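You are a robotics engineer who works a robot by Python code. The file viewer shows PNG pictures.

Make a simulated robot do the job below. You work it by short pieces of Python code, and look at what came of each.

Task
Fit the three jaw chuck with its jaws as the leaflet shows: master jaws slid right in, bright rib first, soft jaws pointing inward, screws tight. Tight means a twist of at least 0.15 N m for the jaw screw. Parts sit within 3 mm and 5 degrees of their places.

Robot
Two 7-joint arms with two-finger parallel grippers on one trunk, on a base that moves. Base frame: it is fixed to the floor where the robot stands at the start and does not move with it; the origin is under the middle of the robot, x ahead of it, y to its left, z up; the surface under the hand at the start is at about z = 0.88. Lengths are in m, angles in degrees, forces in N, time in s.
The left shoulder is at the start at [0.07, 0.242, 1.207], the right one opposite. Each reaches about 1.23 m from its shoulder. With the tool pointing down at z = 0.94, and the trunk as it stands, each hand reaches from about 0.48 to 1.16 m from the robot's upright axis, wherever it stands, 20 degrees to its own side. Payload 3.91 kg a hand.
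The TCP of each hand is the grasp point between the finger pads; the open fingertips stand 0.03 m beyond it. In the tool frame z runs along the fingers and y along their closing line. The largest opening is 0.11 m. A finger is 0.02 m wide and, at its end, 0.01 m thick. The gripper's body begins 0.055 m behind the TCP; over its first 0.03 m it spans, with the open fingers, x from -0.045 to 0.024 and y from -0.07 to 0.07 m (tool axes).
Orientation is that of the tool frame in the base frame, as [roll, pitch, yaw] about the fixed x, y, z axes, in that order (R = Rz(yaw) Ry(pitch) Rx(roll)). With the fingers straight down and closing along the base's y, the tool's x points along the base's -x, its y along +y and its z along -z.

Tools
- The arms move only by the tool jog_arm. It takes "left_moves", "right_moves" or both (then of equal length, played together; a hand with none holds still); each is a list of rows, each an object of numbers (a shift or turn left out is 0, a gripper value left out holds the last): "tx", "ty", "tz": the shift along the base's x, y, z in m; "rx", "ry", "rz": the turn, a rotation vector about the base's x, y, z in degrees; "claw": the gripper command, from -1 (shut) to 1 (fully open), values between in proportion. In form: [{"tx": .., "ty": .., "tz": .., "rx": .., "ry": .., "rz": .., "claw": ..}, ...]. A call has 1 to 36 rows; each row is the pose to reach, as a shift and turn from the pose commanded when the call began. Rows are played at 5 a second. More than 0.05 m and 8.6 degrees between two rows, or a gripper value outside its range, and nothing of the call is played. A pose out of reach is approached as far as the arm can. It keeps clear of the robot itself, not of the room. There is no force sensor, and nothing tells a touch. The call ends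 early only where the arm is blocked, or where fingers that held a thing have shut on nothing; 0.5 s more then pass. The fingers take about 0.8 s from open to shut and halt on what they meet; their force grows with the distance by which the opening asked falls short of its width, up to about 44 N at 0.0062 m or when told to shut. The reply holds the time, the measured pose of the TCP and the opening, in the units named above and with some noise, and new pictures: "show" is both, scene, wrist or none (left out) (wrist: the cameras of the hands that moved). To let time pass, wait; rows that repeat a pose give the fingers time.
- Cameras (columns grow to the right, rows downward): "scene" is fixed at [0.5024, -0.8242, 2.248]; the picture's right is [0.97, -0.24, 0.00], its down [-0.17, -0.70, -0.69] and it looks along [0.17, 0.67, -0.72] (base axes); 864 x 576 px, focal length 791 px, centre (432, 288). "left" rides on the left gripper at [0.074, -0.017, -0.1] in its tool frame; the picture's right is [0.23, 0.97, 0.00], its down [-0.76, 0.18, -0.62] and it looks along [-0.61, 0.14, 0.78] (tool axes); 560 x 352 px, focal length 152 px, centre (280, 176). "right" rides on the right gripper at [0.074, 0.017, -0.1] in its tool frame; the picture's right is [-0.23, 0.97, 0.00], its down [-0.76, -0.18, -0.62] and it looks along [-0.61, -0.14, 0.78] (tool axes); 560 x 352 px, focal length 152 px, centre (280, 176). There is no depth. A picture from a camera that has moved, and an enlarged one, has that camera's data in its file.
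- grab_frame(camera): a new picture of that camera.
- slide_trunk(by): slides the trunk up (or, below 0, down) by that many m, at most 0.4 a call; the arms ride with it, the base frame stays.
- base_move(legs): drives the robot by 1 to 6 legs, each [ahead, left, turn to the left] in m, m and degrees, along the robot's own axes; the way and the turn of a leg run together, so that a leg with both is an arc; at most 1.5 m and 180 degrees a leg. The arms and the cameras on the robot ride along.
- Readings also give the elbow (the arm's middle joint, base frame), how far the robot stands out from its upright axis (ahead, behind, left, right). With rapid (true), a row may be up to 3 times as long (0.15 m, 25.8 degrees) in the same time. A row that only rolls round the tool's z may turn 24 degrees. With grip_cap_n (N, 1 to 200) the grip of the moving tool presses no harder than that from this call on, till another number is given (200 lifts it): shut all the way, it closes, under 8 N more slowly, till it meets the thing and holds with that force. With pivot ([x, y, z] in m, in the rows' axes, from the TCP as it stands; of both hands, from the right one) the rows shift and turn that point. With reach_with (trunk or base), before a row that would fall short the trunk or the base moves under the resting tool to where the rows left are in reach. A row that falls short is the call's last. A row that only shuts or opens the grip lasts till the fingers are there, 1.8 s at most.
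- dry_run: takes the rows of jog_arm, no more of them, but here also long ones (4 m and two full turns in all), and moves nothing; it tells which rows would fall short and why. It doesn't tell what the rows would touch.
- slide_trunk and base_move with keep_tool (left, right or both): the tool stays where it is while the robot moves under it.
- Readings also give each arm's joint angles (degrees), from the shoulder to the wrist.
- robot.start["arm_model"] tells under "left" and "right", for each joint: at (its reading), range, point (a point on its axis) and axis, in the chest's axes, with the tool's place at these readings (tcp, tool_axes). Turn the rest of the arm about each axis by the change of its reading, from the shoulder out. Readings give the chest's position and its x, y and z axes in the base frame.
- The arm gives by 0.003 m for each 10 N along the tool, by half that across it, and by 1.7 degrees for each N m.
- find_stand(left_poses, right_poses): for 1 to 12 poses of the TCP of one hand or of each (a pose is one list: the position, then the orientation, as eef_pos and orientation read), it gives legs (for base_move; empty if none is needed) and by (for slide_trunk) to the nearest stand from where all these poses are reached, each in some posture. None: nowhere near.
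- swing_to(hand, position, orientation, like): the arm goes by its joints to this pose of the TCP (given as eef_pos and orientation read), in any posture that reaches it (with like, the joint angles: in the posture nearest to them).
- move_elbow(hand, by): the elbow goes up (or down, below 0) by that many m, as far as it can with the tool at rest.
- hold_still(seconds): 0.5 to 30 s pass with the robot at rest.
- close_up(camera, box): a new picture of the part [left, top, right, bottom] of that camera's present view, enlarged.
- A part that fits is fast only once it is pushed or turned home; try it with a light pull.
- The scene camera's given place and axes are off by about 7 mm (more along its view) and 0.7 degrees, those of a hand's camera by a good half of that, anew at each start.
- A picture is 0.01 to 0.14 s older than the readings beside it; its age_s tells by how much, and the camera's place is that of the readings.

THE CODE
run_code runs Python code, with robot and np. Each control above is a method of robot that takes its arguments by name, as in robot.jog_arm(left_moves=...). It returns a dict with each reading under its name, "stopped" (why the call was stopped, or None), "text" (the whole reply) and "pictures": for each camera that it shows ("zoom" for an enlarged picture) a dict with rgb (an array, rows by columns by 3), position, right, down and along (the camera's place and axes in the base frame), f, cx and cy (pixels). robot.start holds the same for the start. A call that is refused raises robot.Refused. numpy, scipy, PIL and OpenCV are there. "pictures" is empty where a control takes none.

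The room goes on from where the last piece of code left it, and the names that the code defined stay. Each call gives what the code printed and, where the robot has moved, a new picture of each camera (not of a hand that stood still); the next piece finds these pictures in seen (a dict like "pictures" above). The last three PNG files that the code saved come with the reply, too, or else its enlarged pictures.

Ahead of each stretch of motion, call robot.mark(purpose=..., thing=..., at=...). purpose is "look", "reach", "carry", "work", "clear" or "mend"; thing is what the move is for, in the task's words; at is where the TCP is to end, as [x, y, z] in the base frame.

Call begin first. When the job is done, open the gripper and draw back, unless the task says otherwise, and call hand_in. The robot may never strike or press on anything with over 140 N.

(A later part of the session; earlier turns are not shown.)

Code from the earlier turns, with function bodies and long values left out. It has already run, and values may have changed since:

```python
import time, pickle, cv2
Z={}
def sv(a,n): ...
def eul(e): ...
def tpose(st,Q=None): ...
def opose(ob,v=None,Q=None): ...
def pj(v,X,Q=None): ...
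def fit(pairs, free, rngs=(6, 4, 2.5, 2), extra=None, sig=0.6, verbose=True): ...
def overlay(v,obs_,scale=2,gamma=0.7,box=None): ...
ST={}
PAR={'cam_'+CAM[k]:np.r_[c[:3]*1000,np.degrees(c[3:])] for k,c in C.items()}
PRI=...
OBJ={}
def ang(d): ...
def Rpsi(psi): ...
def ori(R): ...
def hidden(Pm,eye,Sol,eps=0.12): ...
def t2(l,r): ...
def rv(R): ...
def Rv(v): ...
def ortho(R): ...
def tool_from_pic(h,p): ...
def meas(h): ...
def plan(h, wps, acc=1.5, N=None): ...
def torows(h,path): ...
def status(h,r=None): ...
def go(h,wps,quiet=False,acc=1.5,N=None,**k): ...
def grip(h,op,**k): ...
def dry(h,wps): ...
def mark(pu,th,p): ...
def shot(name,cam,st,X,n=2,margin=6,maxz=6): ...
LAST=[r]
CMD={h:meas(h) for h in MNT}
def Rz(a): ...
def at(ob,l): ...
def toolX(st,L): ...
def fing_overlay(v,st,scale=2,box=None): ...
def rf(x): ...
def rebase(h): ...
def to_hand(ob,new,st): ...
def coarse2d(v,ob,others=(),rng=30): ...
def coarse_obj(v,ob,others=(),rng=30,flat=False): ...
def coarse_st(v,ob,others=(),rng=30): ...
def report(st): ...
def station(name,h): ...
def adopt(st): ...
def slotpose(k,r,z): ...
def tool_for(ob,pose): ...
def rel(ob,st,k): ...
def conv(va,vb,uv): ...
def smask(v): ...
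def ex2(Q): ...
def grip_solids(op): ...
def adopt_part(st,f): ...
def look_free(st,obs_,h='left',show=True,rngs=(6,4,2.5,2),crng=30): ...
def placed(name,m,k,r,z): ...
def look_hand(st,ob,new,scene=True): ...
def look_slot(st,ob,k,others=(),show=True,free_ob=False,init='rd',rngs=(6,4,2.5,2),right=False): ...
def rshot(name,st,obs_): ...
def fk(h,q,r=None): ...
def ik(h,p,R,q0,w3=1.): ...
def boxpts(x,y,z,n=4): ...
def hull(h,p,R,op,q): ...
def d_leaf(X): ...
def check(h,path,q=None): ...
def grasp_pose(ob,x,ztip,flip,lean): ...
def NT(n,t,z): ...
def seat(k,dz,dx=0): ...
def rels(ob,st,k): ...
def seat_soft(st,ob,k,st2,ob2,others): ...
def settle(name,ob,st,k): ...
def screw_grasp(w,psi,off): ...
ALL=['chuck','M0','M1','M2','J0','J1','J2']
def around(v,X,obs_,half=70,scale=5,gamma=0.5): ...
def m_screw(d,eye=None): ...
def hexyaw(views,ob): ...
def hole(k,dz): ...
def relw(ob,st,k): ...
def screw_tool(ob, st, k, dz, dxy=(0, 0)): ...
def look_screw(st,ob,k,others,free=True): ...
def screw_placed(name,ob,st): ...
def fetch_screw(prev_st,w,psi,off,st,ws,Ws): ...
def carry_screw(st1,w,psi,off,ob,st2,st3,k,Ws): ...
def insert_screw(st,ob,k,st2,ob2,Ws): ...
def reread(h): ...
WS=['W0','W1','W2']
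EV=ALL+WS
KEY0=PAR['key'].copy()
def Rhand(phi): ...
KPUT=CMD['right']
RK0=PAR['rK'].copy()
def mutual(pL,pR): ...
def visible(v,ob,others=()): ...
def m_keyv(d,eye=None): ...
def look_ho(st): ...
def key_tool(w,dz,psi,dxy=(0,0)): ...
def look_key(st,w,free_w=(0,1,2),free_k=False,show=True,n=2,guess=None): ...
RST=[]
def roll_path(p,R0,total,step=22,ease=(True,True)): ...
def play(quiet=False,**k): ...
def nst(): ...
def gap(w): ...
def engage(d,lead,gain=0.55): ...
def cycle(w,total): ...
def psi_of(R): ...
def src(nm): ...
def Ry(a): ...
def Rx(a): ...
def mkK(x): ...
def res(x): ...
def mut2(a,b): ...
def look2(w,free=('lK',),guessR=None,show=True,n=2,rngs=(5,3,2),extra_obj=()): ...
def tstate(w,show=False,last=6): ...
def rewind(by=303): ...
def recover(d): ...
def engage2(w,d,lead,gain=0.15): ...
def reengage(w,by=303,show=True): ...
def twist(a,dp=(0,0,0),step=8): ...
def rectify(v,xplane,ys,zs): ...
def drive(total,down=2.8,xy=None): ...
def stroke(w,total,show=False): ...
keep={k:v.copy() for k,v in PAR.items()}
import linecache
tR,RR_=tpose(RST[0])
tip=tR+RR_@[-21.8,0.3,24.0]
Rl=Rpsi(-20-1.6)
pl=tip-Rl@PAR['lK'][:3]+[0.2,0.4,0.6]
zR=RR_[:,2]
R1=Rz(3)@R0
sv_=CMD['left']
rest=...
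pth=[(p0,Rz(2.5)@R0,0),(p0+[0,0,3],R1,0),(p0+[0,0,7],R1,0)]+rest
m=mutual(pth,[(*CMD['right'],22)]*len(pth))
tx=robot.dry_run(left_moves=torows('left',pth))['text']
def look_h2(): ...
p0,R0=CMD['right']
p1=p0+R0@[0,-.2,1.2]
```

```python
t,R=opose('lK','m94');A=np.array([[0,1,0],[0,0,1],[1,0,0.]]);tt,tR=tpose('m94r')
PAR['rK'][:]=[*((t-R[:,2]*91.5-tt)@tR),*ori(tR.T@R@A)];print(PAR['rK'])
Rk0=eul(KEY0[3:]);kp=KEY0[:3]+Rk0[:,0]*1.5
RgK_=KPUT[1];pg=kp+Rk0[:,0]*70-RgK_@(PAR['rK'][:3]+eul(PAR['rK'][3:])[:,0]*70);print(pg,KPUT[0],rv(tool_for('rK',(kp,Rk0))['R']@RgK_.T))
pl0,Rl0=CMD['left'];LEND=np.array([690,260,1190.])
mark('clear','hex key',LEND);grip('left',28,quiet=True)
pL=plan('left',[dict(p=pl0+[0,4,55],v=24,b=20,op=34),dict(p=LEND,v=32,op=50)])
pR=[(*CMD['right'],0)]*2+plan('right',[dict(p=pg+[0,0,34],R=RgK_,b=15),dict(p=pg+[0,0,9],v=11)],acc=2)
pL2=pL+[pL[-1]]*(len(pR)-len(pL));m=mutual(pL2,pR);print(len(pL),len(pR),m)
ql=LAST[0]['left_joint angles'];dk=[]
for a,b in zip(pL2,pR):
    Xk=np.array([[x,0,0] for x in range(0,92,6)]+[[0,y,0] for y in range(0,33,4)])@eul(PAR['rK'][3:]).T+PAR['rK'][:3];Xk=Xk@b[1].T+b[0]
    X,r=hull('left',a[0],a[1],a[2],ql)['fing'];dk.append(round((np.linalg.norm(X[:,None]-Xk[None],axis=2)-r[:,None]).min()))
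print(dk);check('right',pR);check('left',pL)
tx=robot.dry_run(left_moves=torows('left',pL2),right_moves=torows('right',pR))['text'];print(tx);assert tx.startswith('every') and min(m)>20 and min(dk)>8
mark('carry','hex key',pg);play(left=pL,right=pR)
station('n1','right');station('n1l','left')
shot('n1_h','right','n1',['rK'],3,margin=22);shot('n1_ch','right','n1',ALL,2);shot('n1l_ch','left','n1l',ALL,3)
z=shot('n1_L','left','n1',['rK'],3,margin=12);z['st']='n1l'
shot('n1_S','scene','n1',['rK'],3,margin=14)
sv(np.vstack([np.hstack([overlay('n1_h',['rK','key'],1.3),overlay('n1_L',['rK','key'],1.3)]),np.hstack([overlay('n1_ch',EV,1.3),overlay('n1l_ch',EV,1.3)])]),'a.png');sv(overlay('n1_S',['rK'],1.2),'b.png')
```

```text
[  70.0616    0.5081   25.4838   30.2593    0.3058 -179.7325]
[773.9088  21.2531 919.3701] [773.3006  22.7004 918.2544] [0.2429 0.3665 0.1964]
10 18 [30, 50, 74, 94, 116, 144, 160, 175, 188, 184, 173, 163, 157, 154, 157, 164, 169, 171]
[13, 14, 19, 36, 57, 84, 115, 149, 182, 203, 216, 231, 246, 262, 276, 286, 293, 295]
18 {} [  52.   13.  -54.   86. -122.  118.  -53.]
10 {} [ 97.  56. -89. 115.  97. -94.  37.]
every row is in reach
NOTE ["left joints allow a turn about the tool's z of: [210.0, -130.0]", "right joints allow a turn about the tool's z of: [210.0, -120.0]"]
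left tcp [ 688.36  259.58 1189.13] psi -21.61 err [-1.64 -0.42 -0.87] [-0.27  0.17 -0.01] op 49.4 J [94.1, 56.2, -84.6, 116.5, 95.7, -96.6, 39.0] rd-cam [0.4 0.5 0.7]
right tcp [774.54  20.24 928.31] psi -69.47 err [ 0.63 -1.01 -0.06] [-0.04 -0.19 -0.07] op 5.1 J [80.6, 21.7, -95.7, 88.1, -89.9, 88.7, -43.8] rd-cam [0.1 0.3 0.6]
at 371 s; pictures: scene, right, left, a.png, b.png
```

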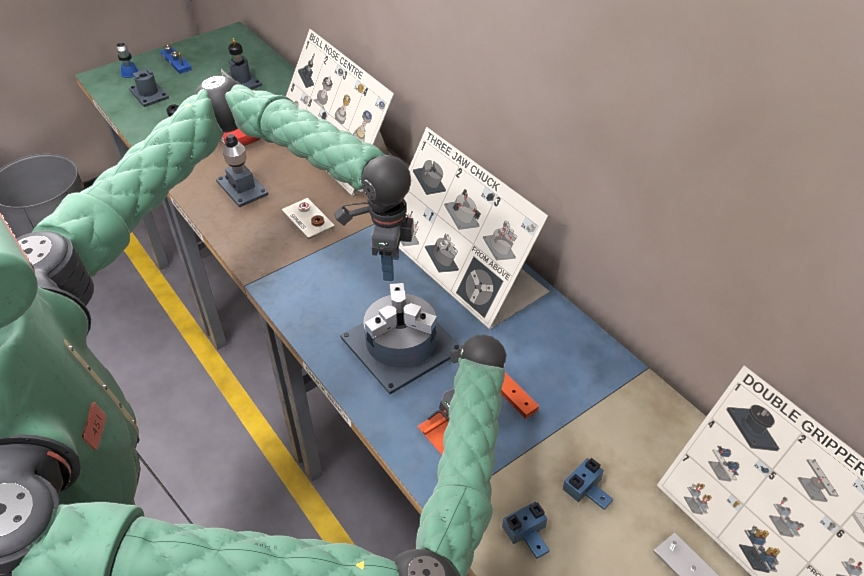

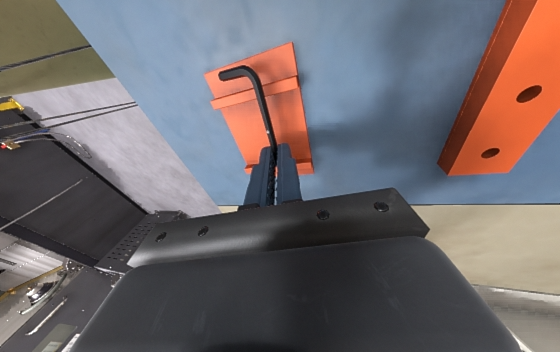

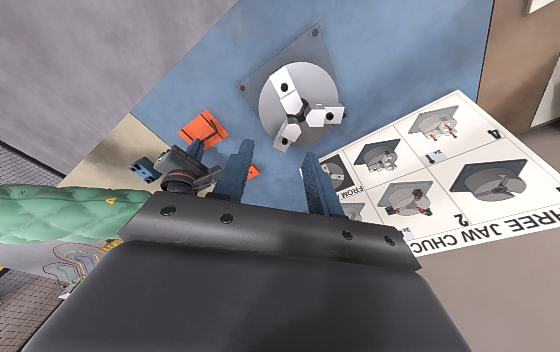

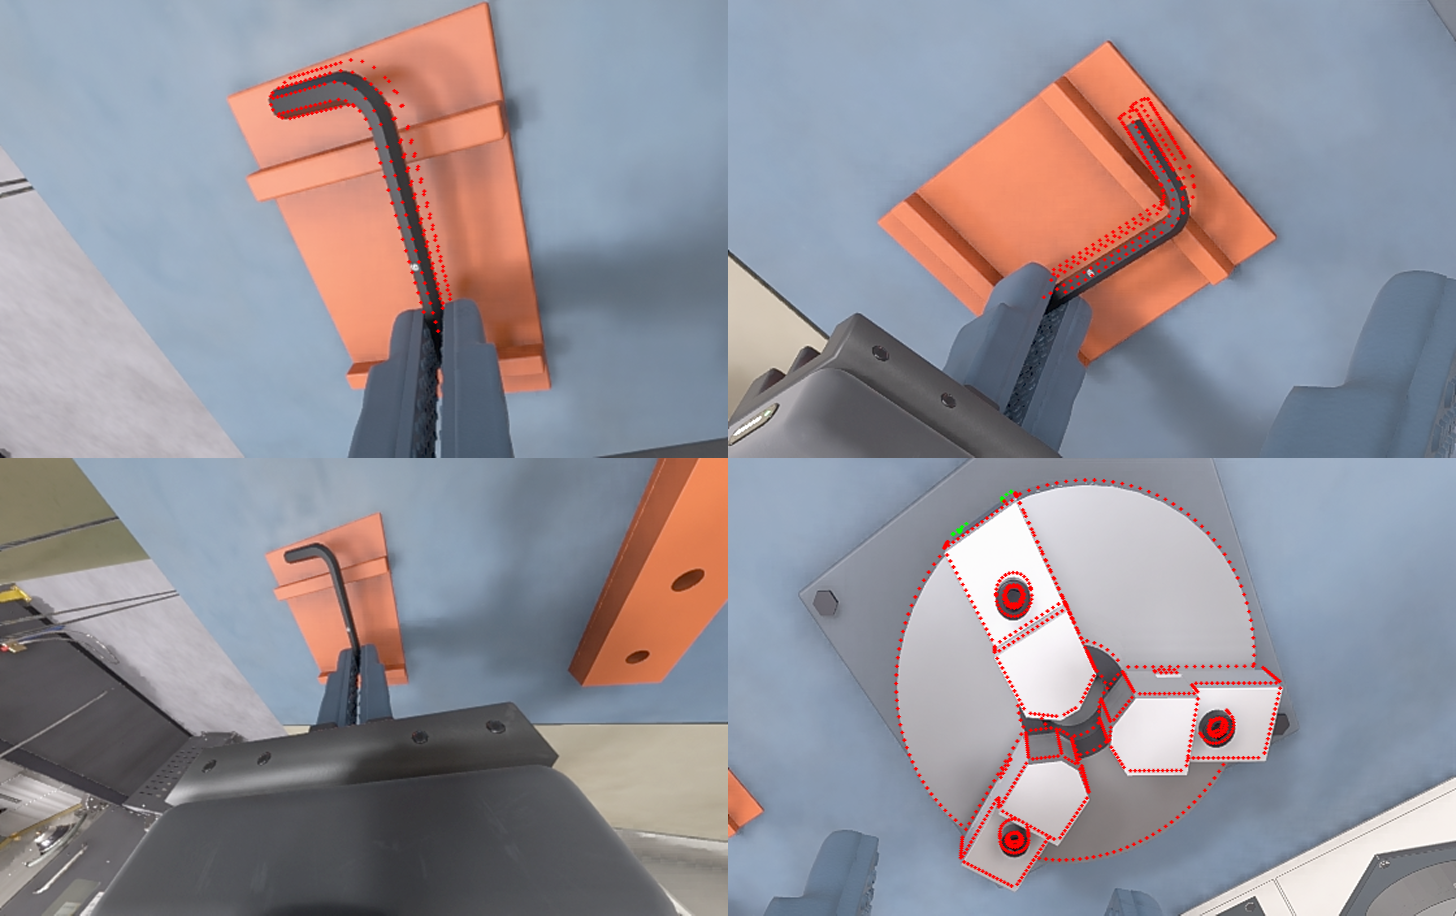

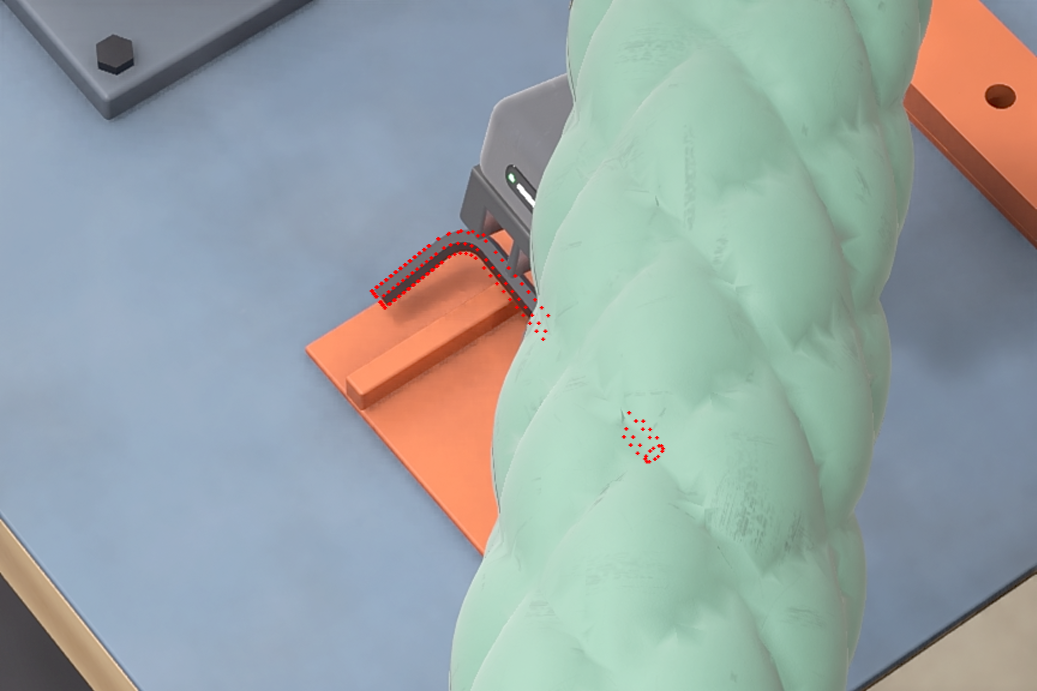

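```python
coarse_st('n1l_ch','chuck',EV,12);fit({'n1l_ch':EV},{'st_n1l':range(6)},verbose=0)
fit({'n1l_ch':EV,'n1_L':['rK'],'n1_S':['rK'],'n1_h':['rK']},{'st_n1l':range(6),'st_n1':range(6),'rK':[0,1,3,5]},verbose=1);report('n1')
t,R=opose('rK','n1');P=np.array([[18,0,0],[88,0,0],[0,32,0.]]);e=(kp+P@Rk0.T)-(t+P@R.T);print(np.round(e,2))
dp=np.r_[e[:2,:2].mean(0),e[:2,2].mean()];print(dp);assert -11<dp[2]<-7 and np.hypot(*dp[:2])<3
p0,R0=CMD['right'];p1=p0+[*(dp[:2]*.5),(dp[2]-9)/2-0.1]
mark('carry','hex key',p1);go('right',[dict(p=p1,v=4)])
station('n2','right');shot('n2_h','right','n2',['rK'],3,margin=22);z=shot('n2_L','left','n2',['rK'],3,margin=12);station('n2l','left');z['st']='n2l';shot('n2l_ch','left','n2l',ALL,2);shot('n2_S','scene','n2',['rK'],3,margin=14)
coarse_st('n2l_ch','chuck',EV,12);fit({'n2l_ch':EV},{'st_n2l':range(6)},verbose=0)
fit({'n2l_ch':EV,'n2_L':['rK'],'n2_S':['rK'],'n2_h':['rK']},{'st_n2l':range(6),'st_n2':range(6),'rK':[0,1,3,5]},verbose=1);report('n2')
t,R=opose('rK','n2');e=(kp+P@Rk0.T)-(t+P@R.T);print(np.round(e,2))
sv(np.hstack([overlay('n2_h',['rK'],1.3),overlay('n2_L',['rK'],1.3)]),'a.png');sv(overlay('n2_S',[],1.2),'b.png')
```

```text
n 1385 med px 0.30
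st_n1l [ 1.53  1.55 -0.6  -0.04  0.19 -0.07] sd [0.14 0.14 0.1  0.04 0.04 0.02]
st_n1 [-0.02  1.5  -0.24 -0.06  0.02 -0.05] sd [0.09 0.12 0.18 0.1  0.1  0.08]
rK [  70.03    0.56   25.48   29.65    0.31 -179.65] sd [0.04 0.05 0.19 0.08]
n1 vis [774.52  21.74 928.07] | cmd-vis [-0.61 -0.49  0.3 ] [0.1  0.17 0.12] | rd-vis [ 0.08 -1.24  0.83] [-0.05  0.07  0.02] | cam-vis [ 0.02 -1.5   0.24  0.06 -0.02  0.05]
[[-0.99 -0.54 -8.22]
 [-0.53 -0.37 -8.86]
 [-1.03 -0.69 -8.18]]
[-0.7608 -0.4531 -8.5442]
NOTE ["right joints allow a turn about the tool's z of: [210.0, -120.0]"]
right tcp [774.65  19.46 920.71] psi -69.52 err [ 1.12 -1.56  1.22] [-0.03 -0.12 -0.12] op 5.1 J [80.2, 21.7, -95.9, 87.8, -90.3, 88.2, -44.0] rd-cam [-0.8  1.6 -1. ]
n 1385 med px 0.29
st_n2l [ 1.48  1.55 -0.62 -0.04  0.16 -0.08] sd [0.14 0.14 0.1  0.04 0.04 0.02]
st_n2 [-0.65  2.3  -1.14 -0.06 -0.02 -0.02] sd [0.09 0.12 0.19 0.1  0.1  0.08]
rK [  70.03    0.55   25.48   29.63    0.31 -179.65] sd [0.04 0.05 0.19 0.08]
n2 vis [774.01  21.76 919.58] | cmd-vis [-0.48 -0.74 -0.08] [0.09 0.13 0.14] | rd-vis [-0.11 -0.66  0.12] [-0.06  0.04  0.04] | cam-vis [ 0.65 -2.3   1.14  0.06  0.02  0.02]
[[-0.46 -0.57  0.25]
 [ 0.01 -0.4  -0.37]
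 [-0.49 -0.73  0.26]]
at 372 s; pictures: scene, right, a.png, b.png
```

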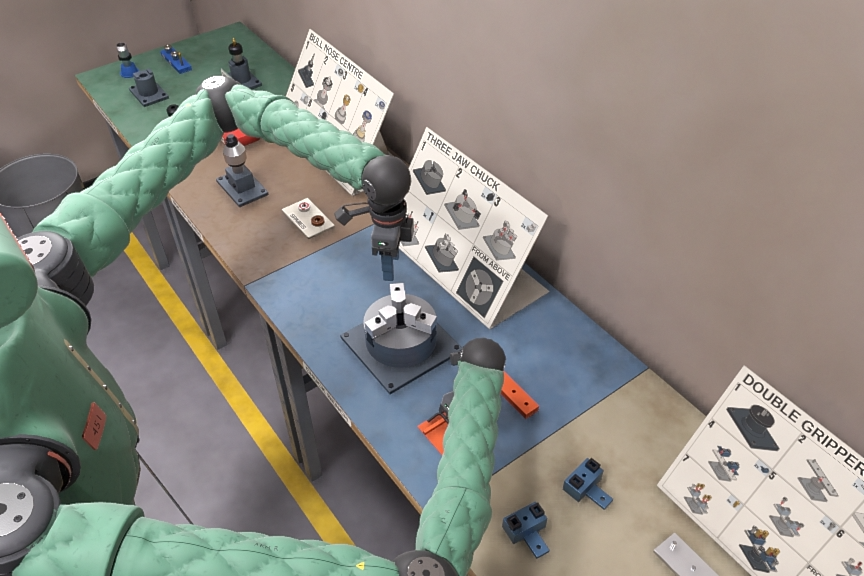

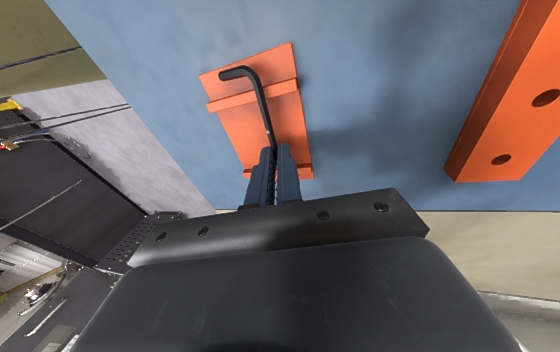

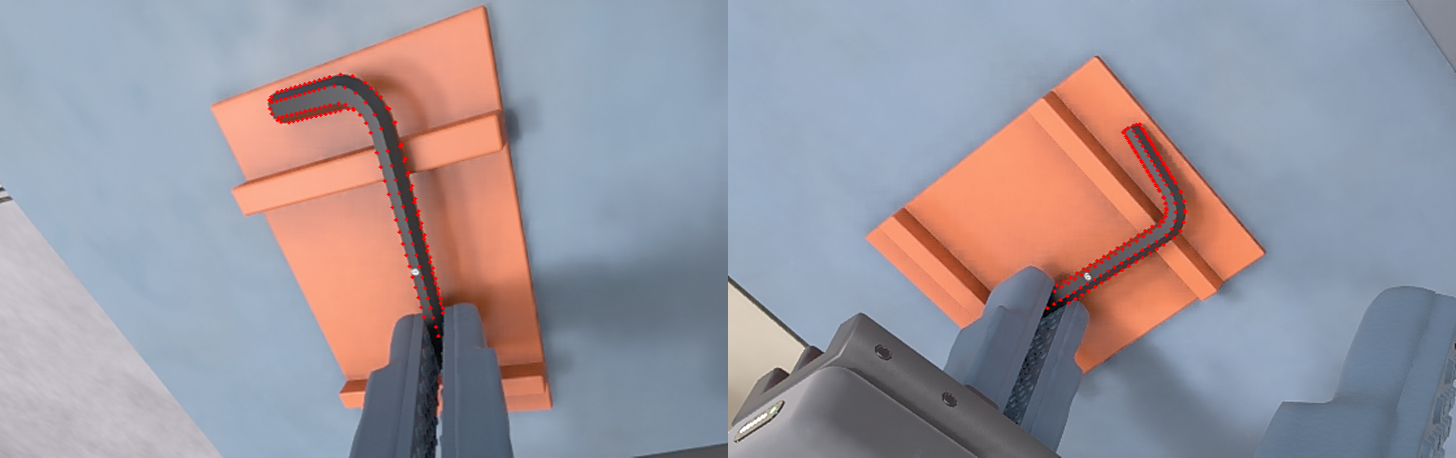

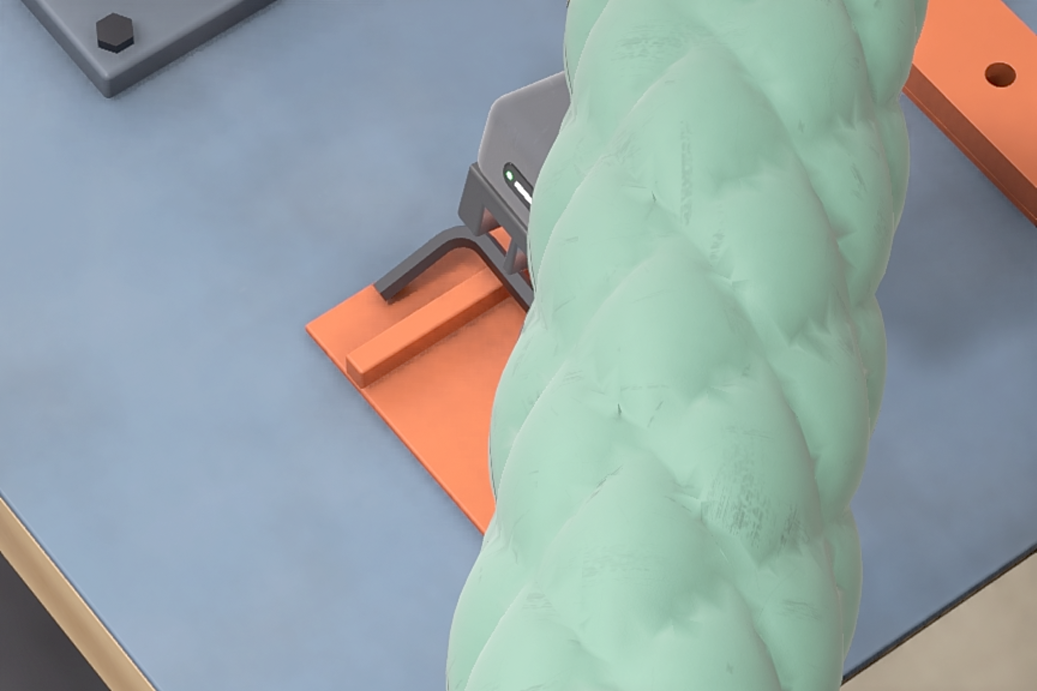

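```python
p0,R0=CMD['right'];REND=np.array([770,-30,1075.]);mark('clear','hex key',REND)
grip('right',22,quiet=True)
wr=[dict(p=p0-R0[:,2]*35,v=16,b=15,op=28),dict(p=REND,v=35,op=50)];assert dry('right',wr).startswith('every');go('right',wr)
station('f1','left');station('f1r','right')
shot('f1_ch','left','f1',ALL,4);shot('f1_key','left','f1',['key'],3,margin=14);shot('f1_S','scene','f1',ALL,4)
z=shot('f1_R','right','f1r',ALL,4);shot('f1_Rk','right','f1r',['key'],3,margin=14)
coarse_st('f1_ch','chuck',EV,12);coarse_st('f1_R','J2',EV,12)
fit({'f1_ch':EV,'f1_R':EV},{'st_f1':range(6),'st_f1r':range(6)},verbose=0)
fit({'f1_ch':EV,'f1_R':EV,'f1_S':EV},{'st_f1':range(6),'st_f1r':range(6),**{k:[0,1,2,5] for k in['J0','J1','J2']},**{k:[0,1,2] for k in WS},'M1':[0,1],'M2':[0,1]},rngs=(4,2.5,2),verbose=0)
for k in range(3): rel('J%d'%k,None,k);rel('M%d'%k,None,k);relw('W%d'%k,None,k);print('   gap %.2f'%gap('W%d'%k))
fit({'f1_key':['key'],'f1_Rk':['key']},{'key':range(6)},rngs=(10,6,3,2),verbose=0);print('key moved',PAR['key']-KEY0)
sv(np.vstack([np.hstack([overlay('f1_ch',[],1.3),overlay('f1_R',[],1.3)]),np.hstack([overlay('f1_key',['key'],1.3),overlay('f1_Rk',[],1.3)])]),'a.png');sv(overlay('f1_S',[],1.4),'b.png')
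sv(robot.close_up(camera='scene',box=[330,120,600,335])['pictures']['zoom']['rgb'],'c.png')
```

```text
NOTE ["right joints allow a turn about the tool's z of: [210.0, -120.0]"]
NOTE ["right joints allow a turn about the tool's z of: [220.0, -120.0]"]
right tcp [ 770.07  -32.14 1076.94] psi -69.26 err [ 0.07 -2.14  1.94] [-0.19 -0.09  0.14] op 50.9 J [88.9, 27.9, -91.3, 94.6, -82.7, 96.4, -43.6] rd-cam [ 2.7  1.3 -1.1]
<string>:9: RuntimeWarning: Mean of empty slice.
numpy/_core/_methods.py:136: RuntimeWarning: invalid value encountered in divide
  ret = um.true_divide(
<string>:10: RuntimeWarning: Mean of empty slice.
numpy/linalg/_linalg.py:2431: RuntimeWarning: invalid value encountered in det
  r = _umath_linalg.det(a, signature=signature)
Traceback (most recent call last):
  File "code124", line 10, in <module>
    for k in range(3): rel('J%d'%k,None,k);rel('M%d'%k,None,k);relw('W%d'%k,None,k);print('   gap %.2f'%gap('W%d'%k))
                       ~~~^^^^^^^^^^^^^^^^
numpy.linalg.LinAlgError: SVD did not converge
at 375 s; pictures: scene, right, 2628_zoom.png, 2629_zoom.png, 2630_zoom.png
```

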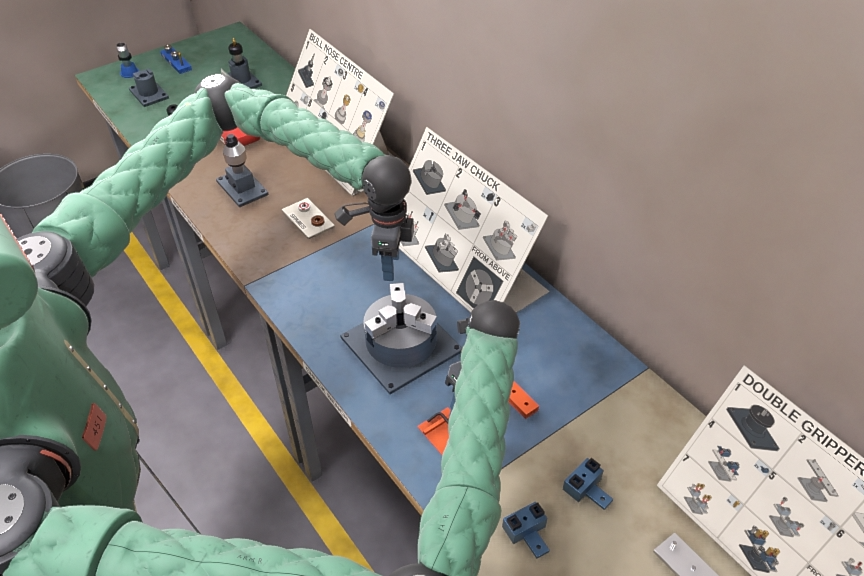

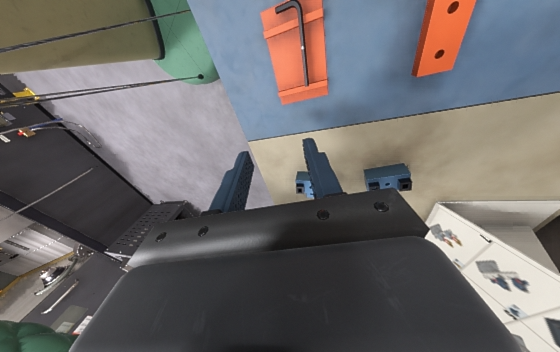

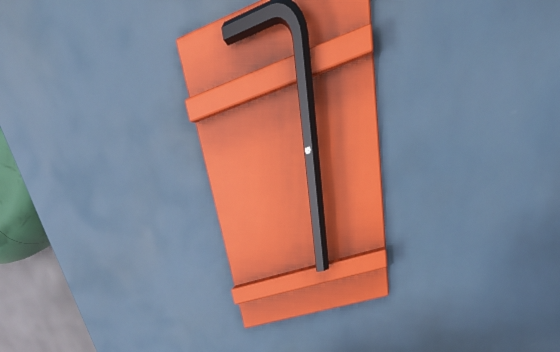

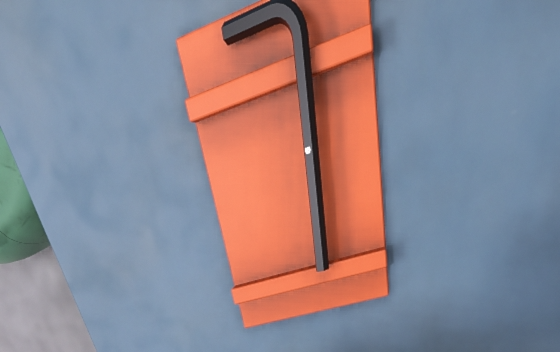

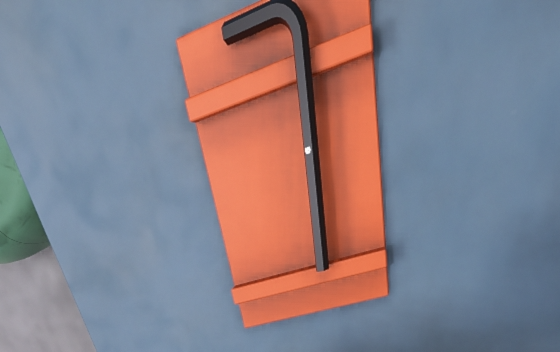

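```python
for k in EV: PAR[k]=keep[k].copy()
PAR['W0'][2]=1005.0;PAR['st_f1']=PAR['st_n2l'].copy();PAR['st_f1r']=np.zeros(6)
coarse_st('f1_ch','chuck',EV,12)
fit({'f1_ch':EV},{'st_f1':range(6)},verbose=0)
fit({'f1_ch':EV,'f1_S':EV},{'st_f1':range(6),**{k:range(6) for k in['J0','J1','J2']},**{k:[0,1,2] for k in WS},'M1':[0,1],'M2':[0,1]},rngs=(4,2.5,2),verbose=0)
for k in range(3): rel('J%d'%k,None,k);rel('M%d'%k,None,k);relw('W%d'%k,None,k);print('   gap %.2f'%gap('W%d'%k))
fit({'f1_key':['key']},{'key':[0,1,5]},rngs=(10,6,3,2),verbose=0);print('key moved',PAR['key']-KEY0)
sv(np.hstack([overlay('f1_ch',[],1.3),overlay('f1_key',['key'],1.3)]),'a.png');sv(overlay('f1_S',[],1.4),'b.png')
a=robot.close_up(camera='scene',box=[320,115,650,335])['pictures']['zoom']['rgb']
now=robot.grab_frame(camera='scene')['pictures']['scene']['rgb']
sv(np.vstack([np.hstack([robot.start['pictures']['scene']['rgb'],now]),np.hstack([a,robot.close_up(camera='scene',box=[400,215,550,315])['pictures']['zoom']['rgb']])]),'c.png')
```

```text
J0 slot 0 r 54.91 lat 0.42 z 7.00 rot [ 0.23  0.18 -0.75]
M0 slot 0 r 55.17 lat 0.10 z -21.83 rot [ 0.    0.   -0.43]
W0 head [-0.3   0.29  8.15] tip [ -0.3    0.29 -29.85] tilt [0. 0.] hex 33.5
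   gap 0.15
J1 slot 1 r 55.44 lat 0.12 z 6.86 rot [-0.25  0.09 -0.88]
M1 slot 1 r 55.04 lat 1.32 z -21.83 rot [ 0.    0.   -0.57]
W1 head [-0.26 -0.32  8.29] tip [ -0.26  -0.32 -29.71] tilt [0. 0.] hex 24.0
   gap 0.29
J2 slot 2 r 55.51 lat -0.05 z 6.96 rot [ 0.13  0.01 -0.7 ]
M2 slot 2 r 55.68 lat 0.68 z -21.85 rot [0.   0.   0.14]
W2 head [-0.15 -0.05  8.05] tip [ -0.15  -0.05 -29.95] tilt [0. 0.] hex 28.3
   gap 0.05
key moved [ 0.934  -0.6165  0.      0.      0.     -0.339 ]
at 375 s; pictures: a.png, b.png, c.png
```

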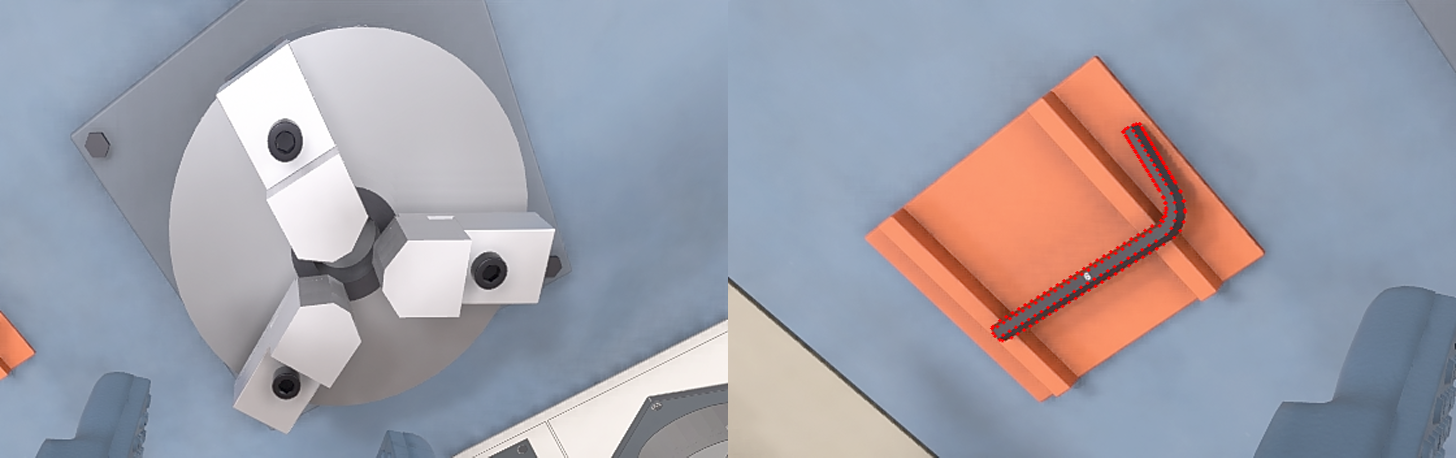

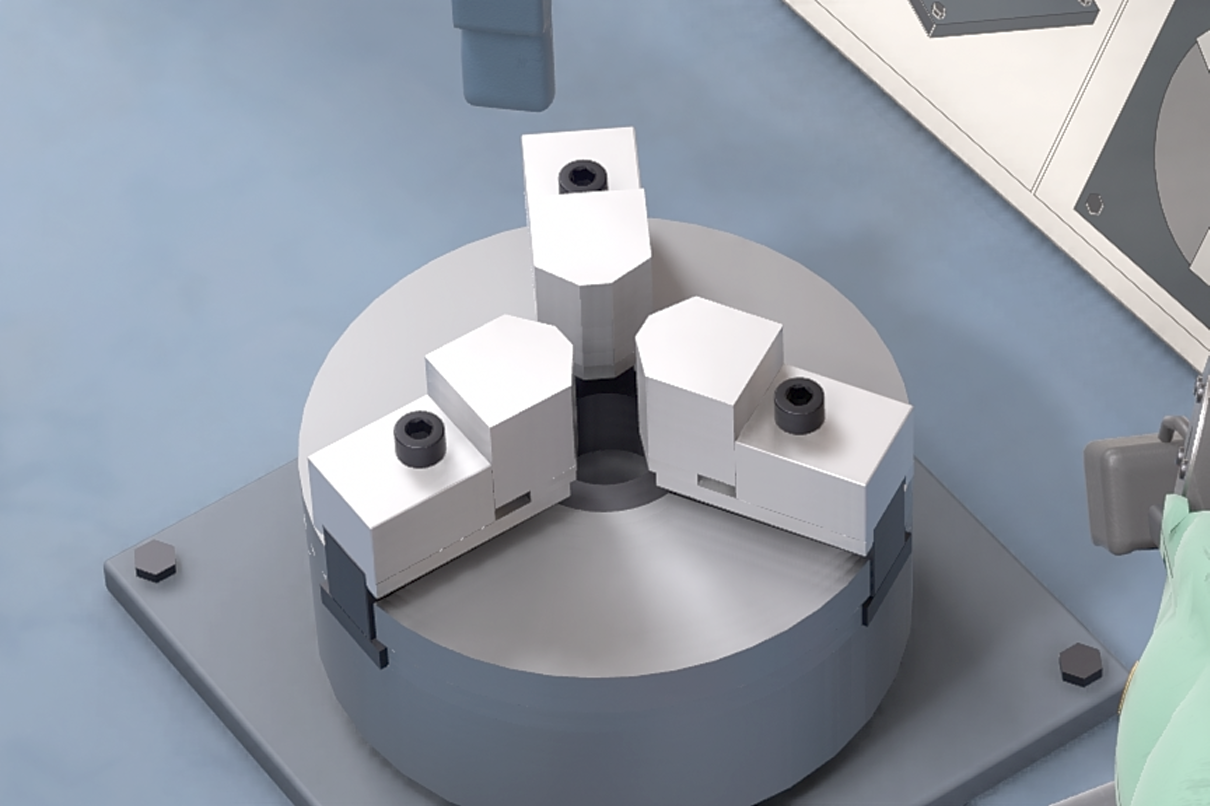

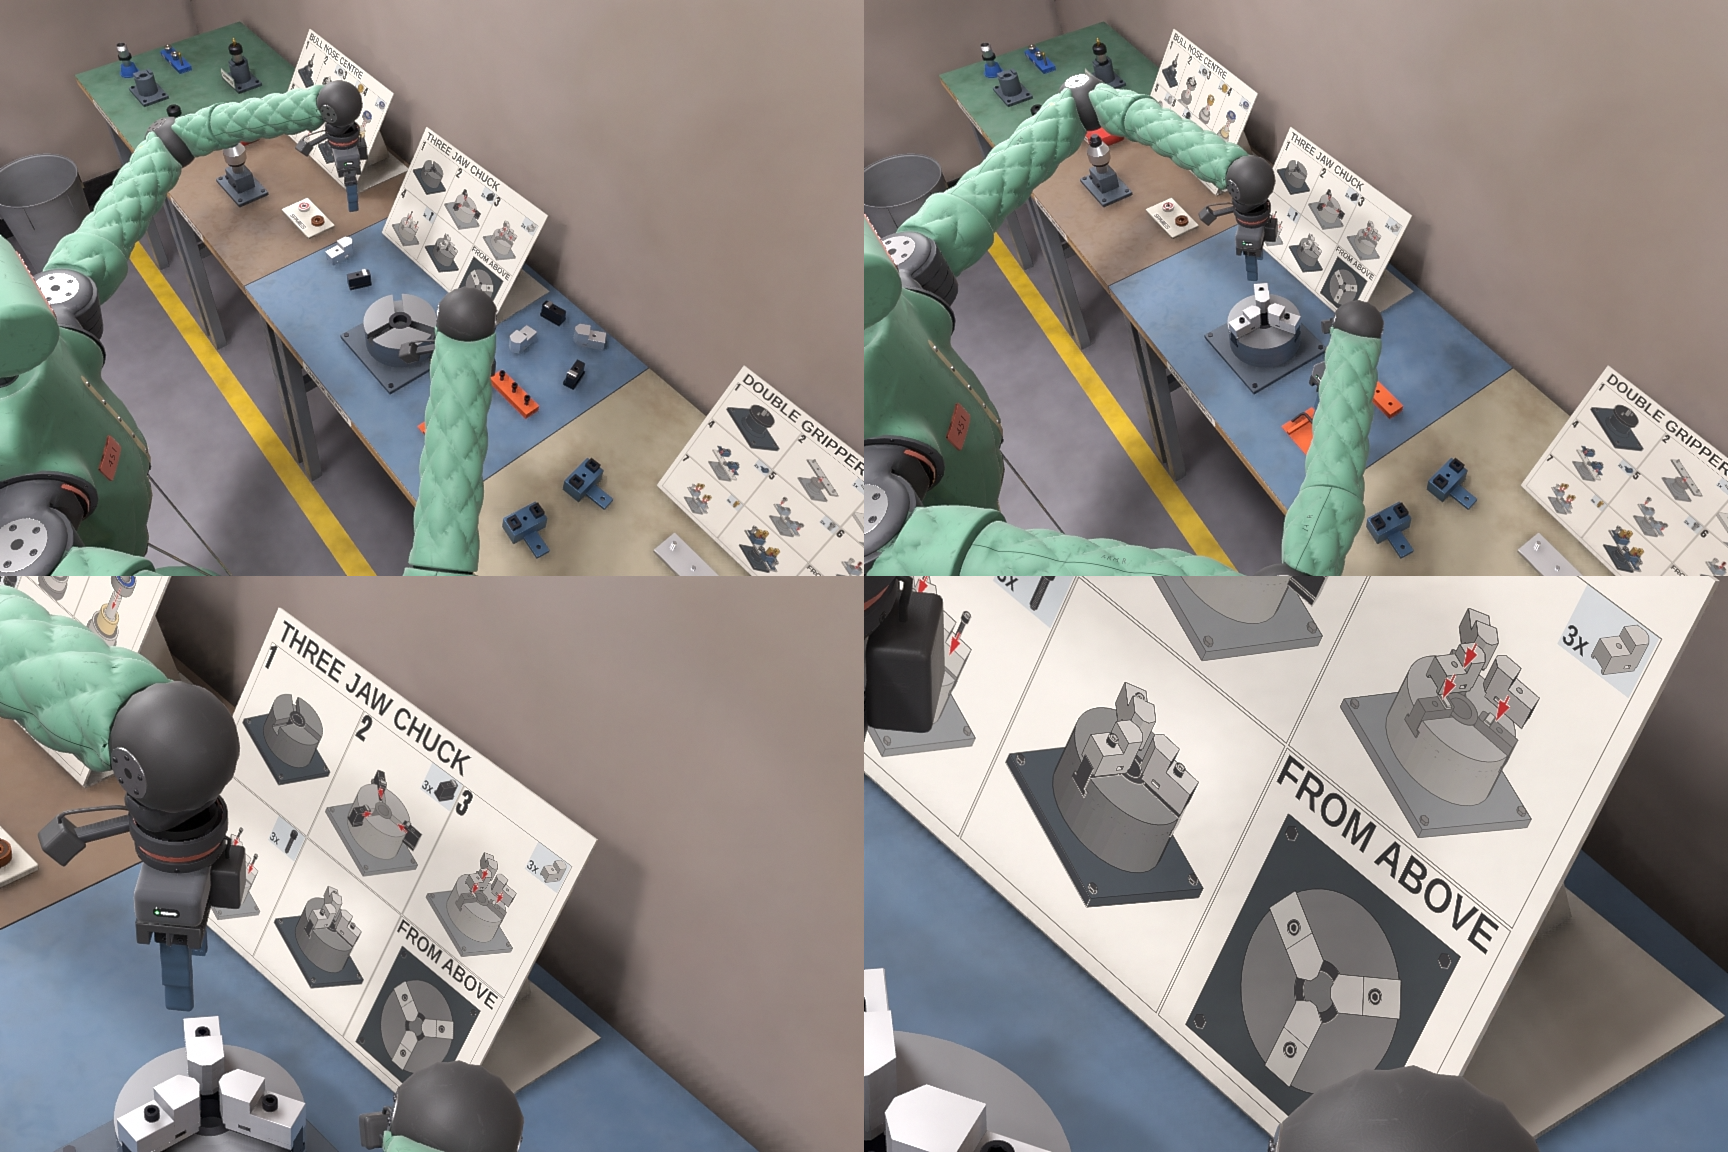

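```python
ims=[]
for w,h0,k1 in(('W0',22.4,-184.9),('W1',24.9,-122.7),('W2',19.5,-11.8)):
    shot('f1_'+w,'left','f1',[PAR[w][:3],PAR[w][:3]+[0,0,1]],8);shot('f1S_'+w,'scene','f1',[PAR[w][:3],PAR[w][:3]+[0,0,1]],6)
    g=np.arange(-8,8,.04);Xg,Yg=np.meshgrid(g,-g);X=np.stack([Xg.ravel(),Yg.ravel(),np.full(Xg.size,-.3)],1)+PAR[w][:3];col=[];est=[]
    for v in('f1_'+w,'f1S_'+w):
        uv=pj(v,X).astype(np.float32)-.5;a=cv2.remap(Z[v]['rgb'].astype(np.float32),uv[:,0].reshape(Xg.shape),uv[:,1].reshape(Xg.shape),cv2.INTER_CUBIC)
        r=np.hypot(Xg,Yg);th=np.arctan2(Yg,Xg);m=(r>2.7)&(r<4.3);c=-(a.mean(2)*np.exp(6j*th))[m].sum();est.append(np.degrees(np.angle(c))/6%60)
        col.append((255*np.clip(a/110,0,1)**.7).astype(np.uint8))
    q=hexyaw(['f1_'+w,'f1S_'+w],w);print(w,'hex fit %.1f'%(PAR[w][5]%60),q,'harmonic',np.round(est,1),'| start',h0,'key at end %.1f'%(k1%60));ims.append(np.vstack(col))
sv(np.hstack(ims),'a.png')
```

```text
W0 hex fit 0.5 1.08 harmonic [ 0.4 57.4] | start 22.4 key at end 55.1
W1 hex fit 9.0 1.03 harmonic [35.1  8.8] | start 24.9 key at end 57.3
W2 hex fit 2.8 1.05 harmonic [46.7 52.9] | start 19.5 key at end 48.2
at 375 s; pictures: a.png
```

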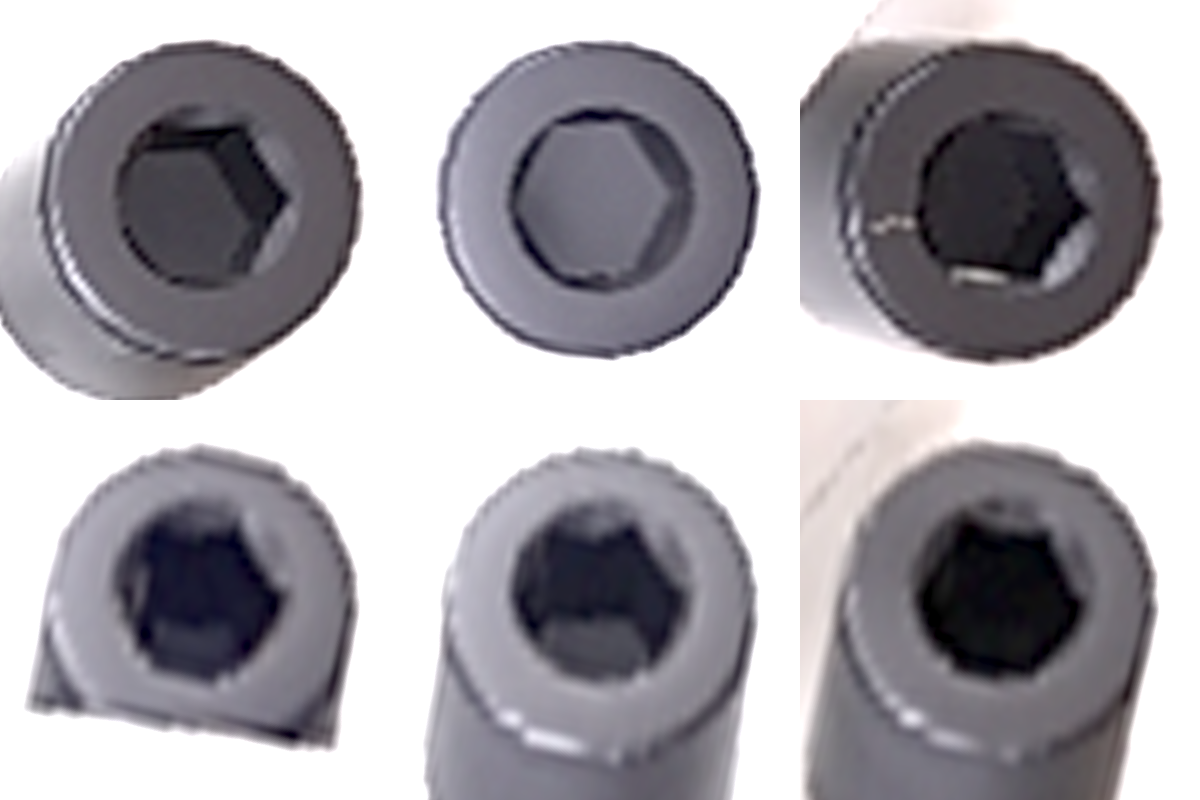

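Request:
hand_in()

```text
Handed in.
```

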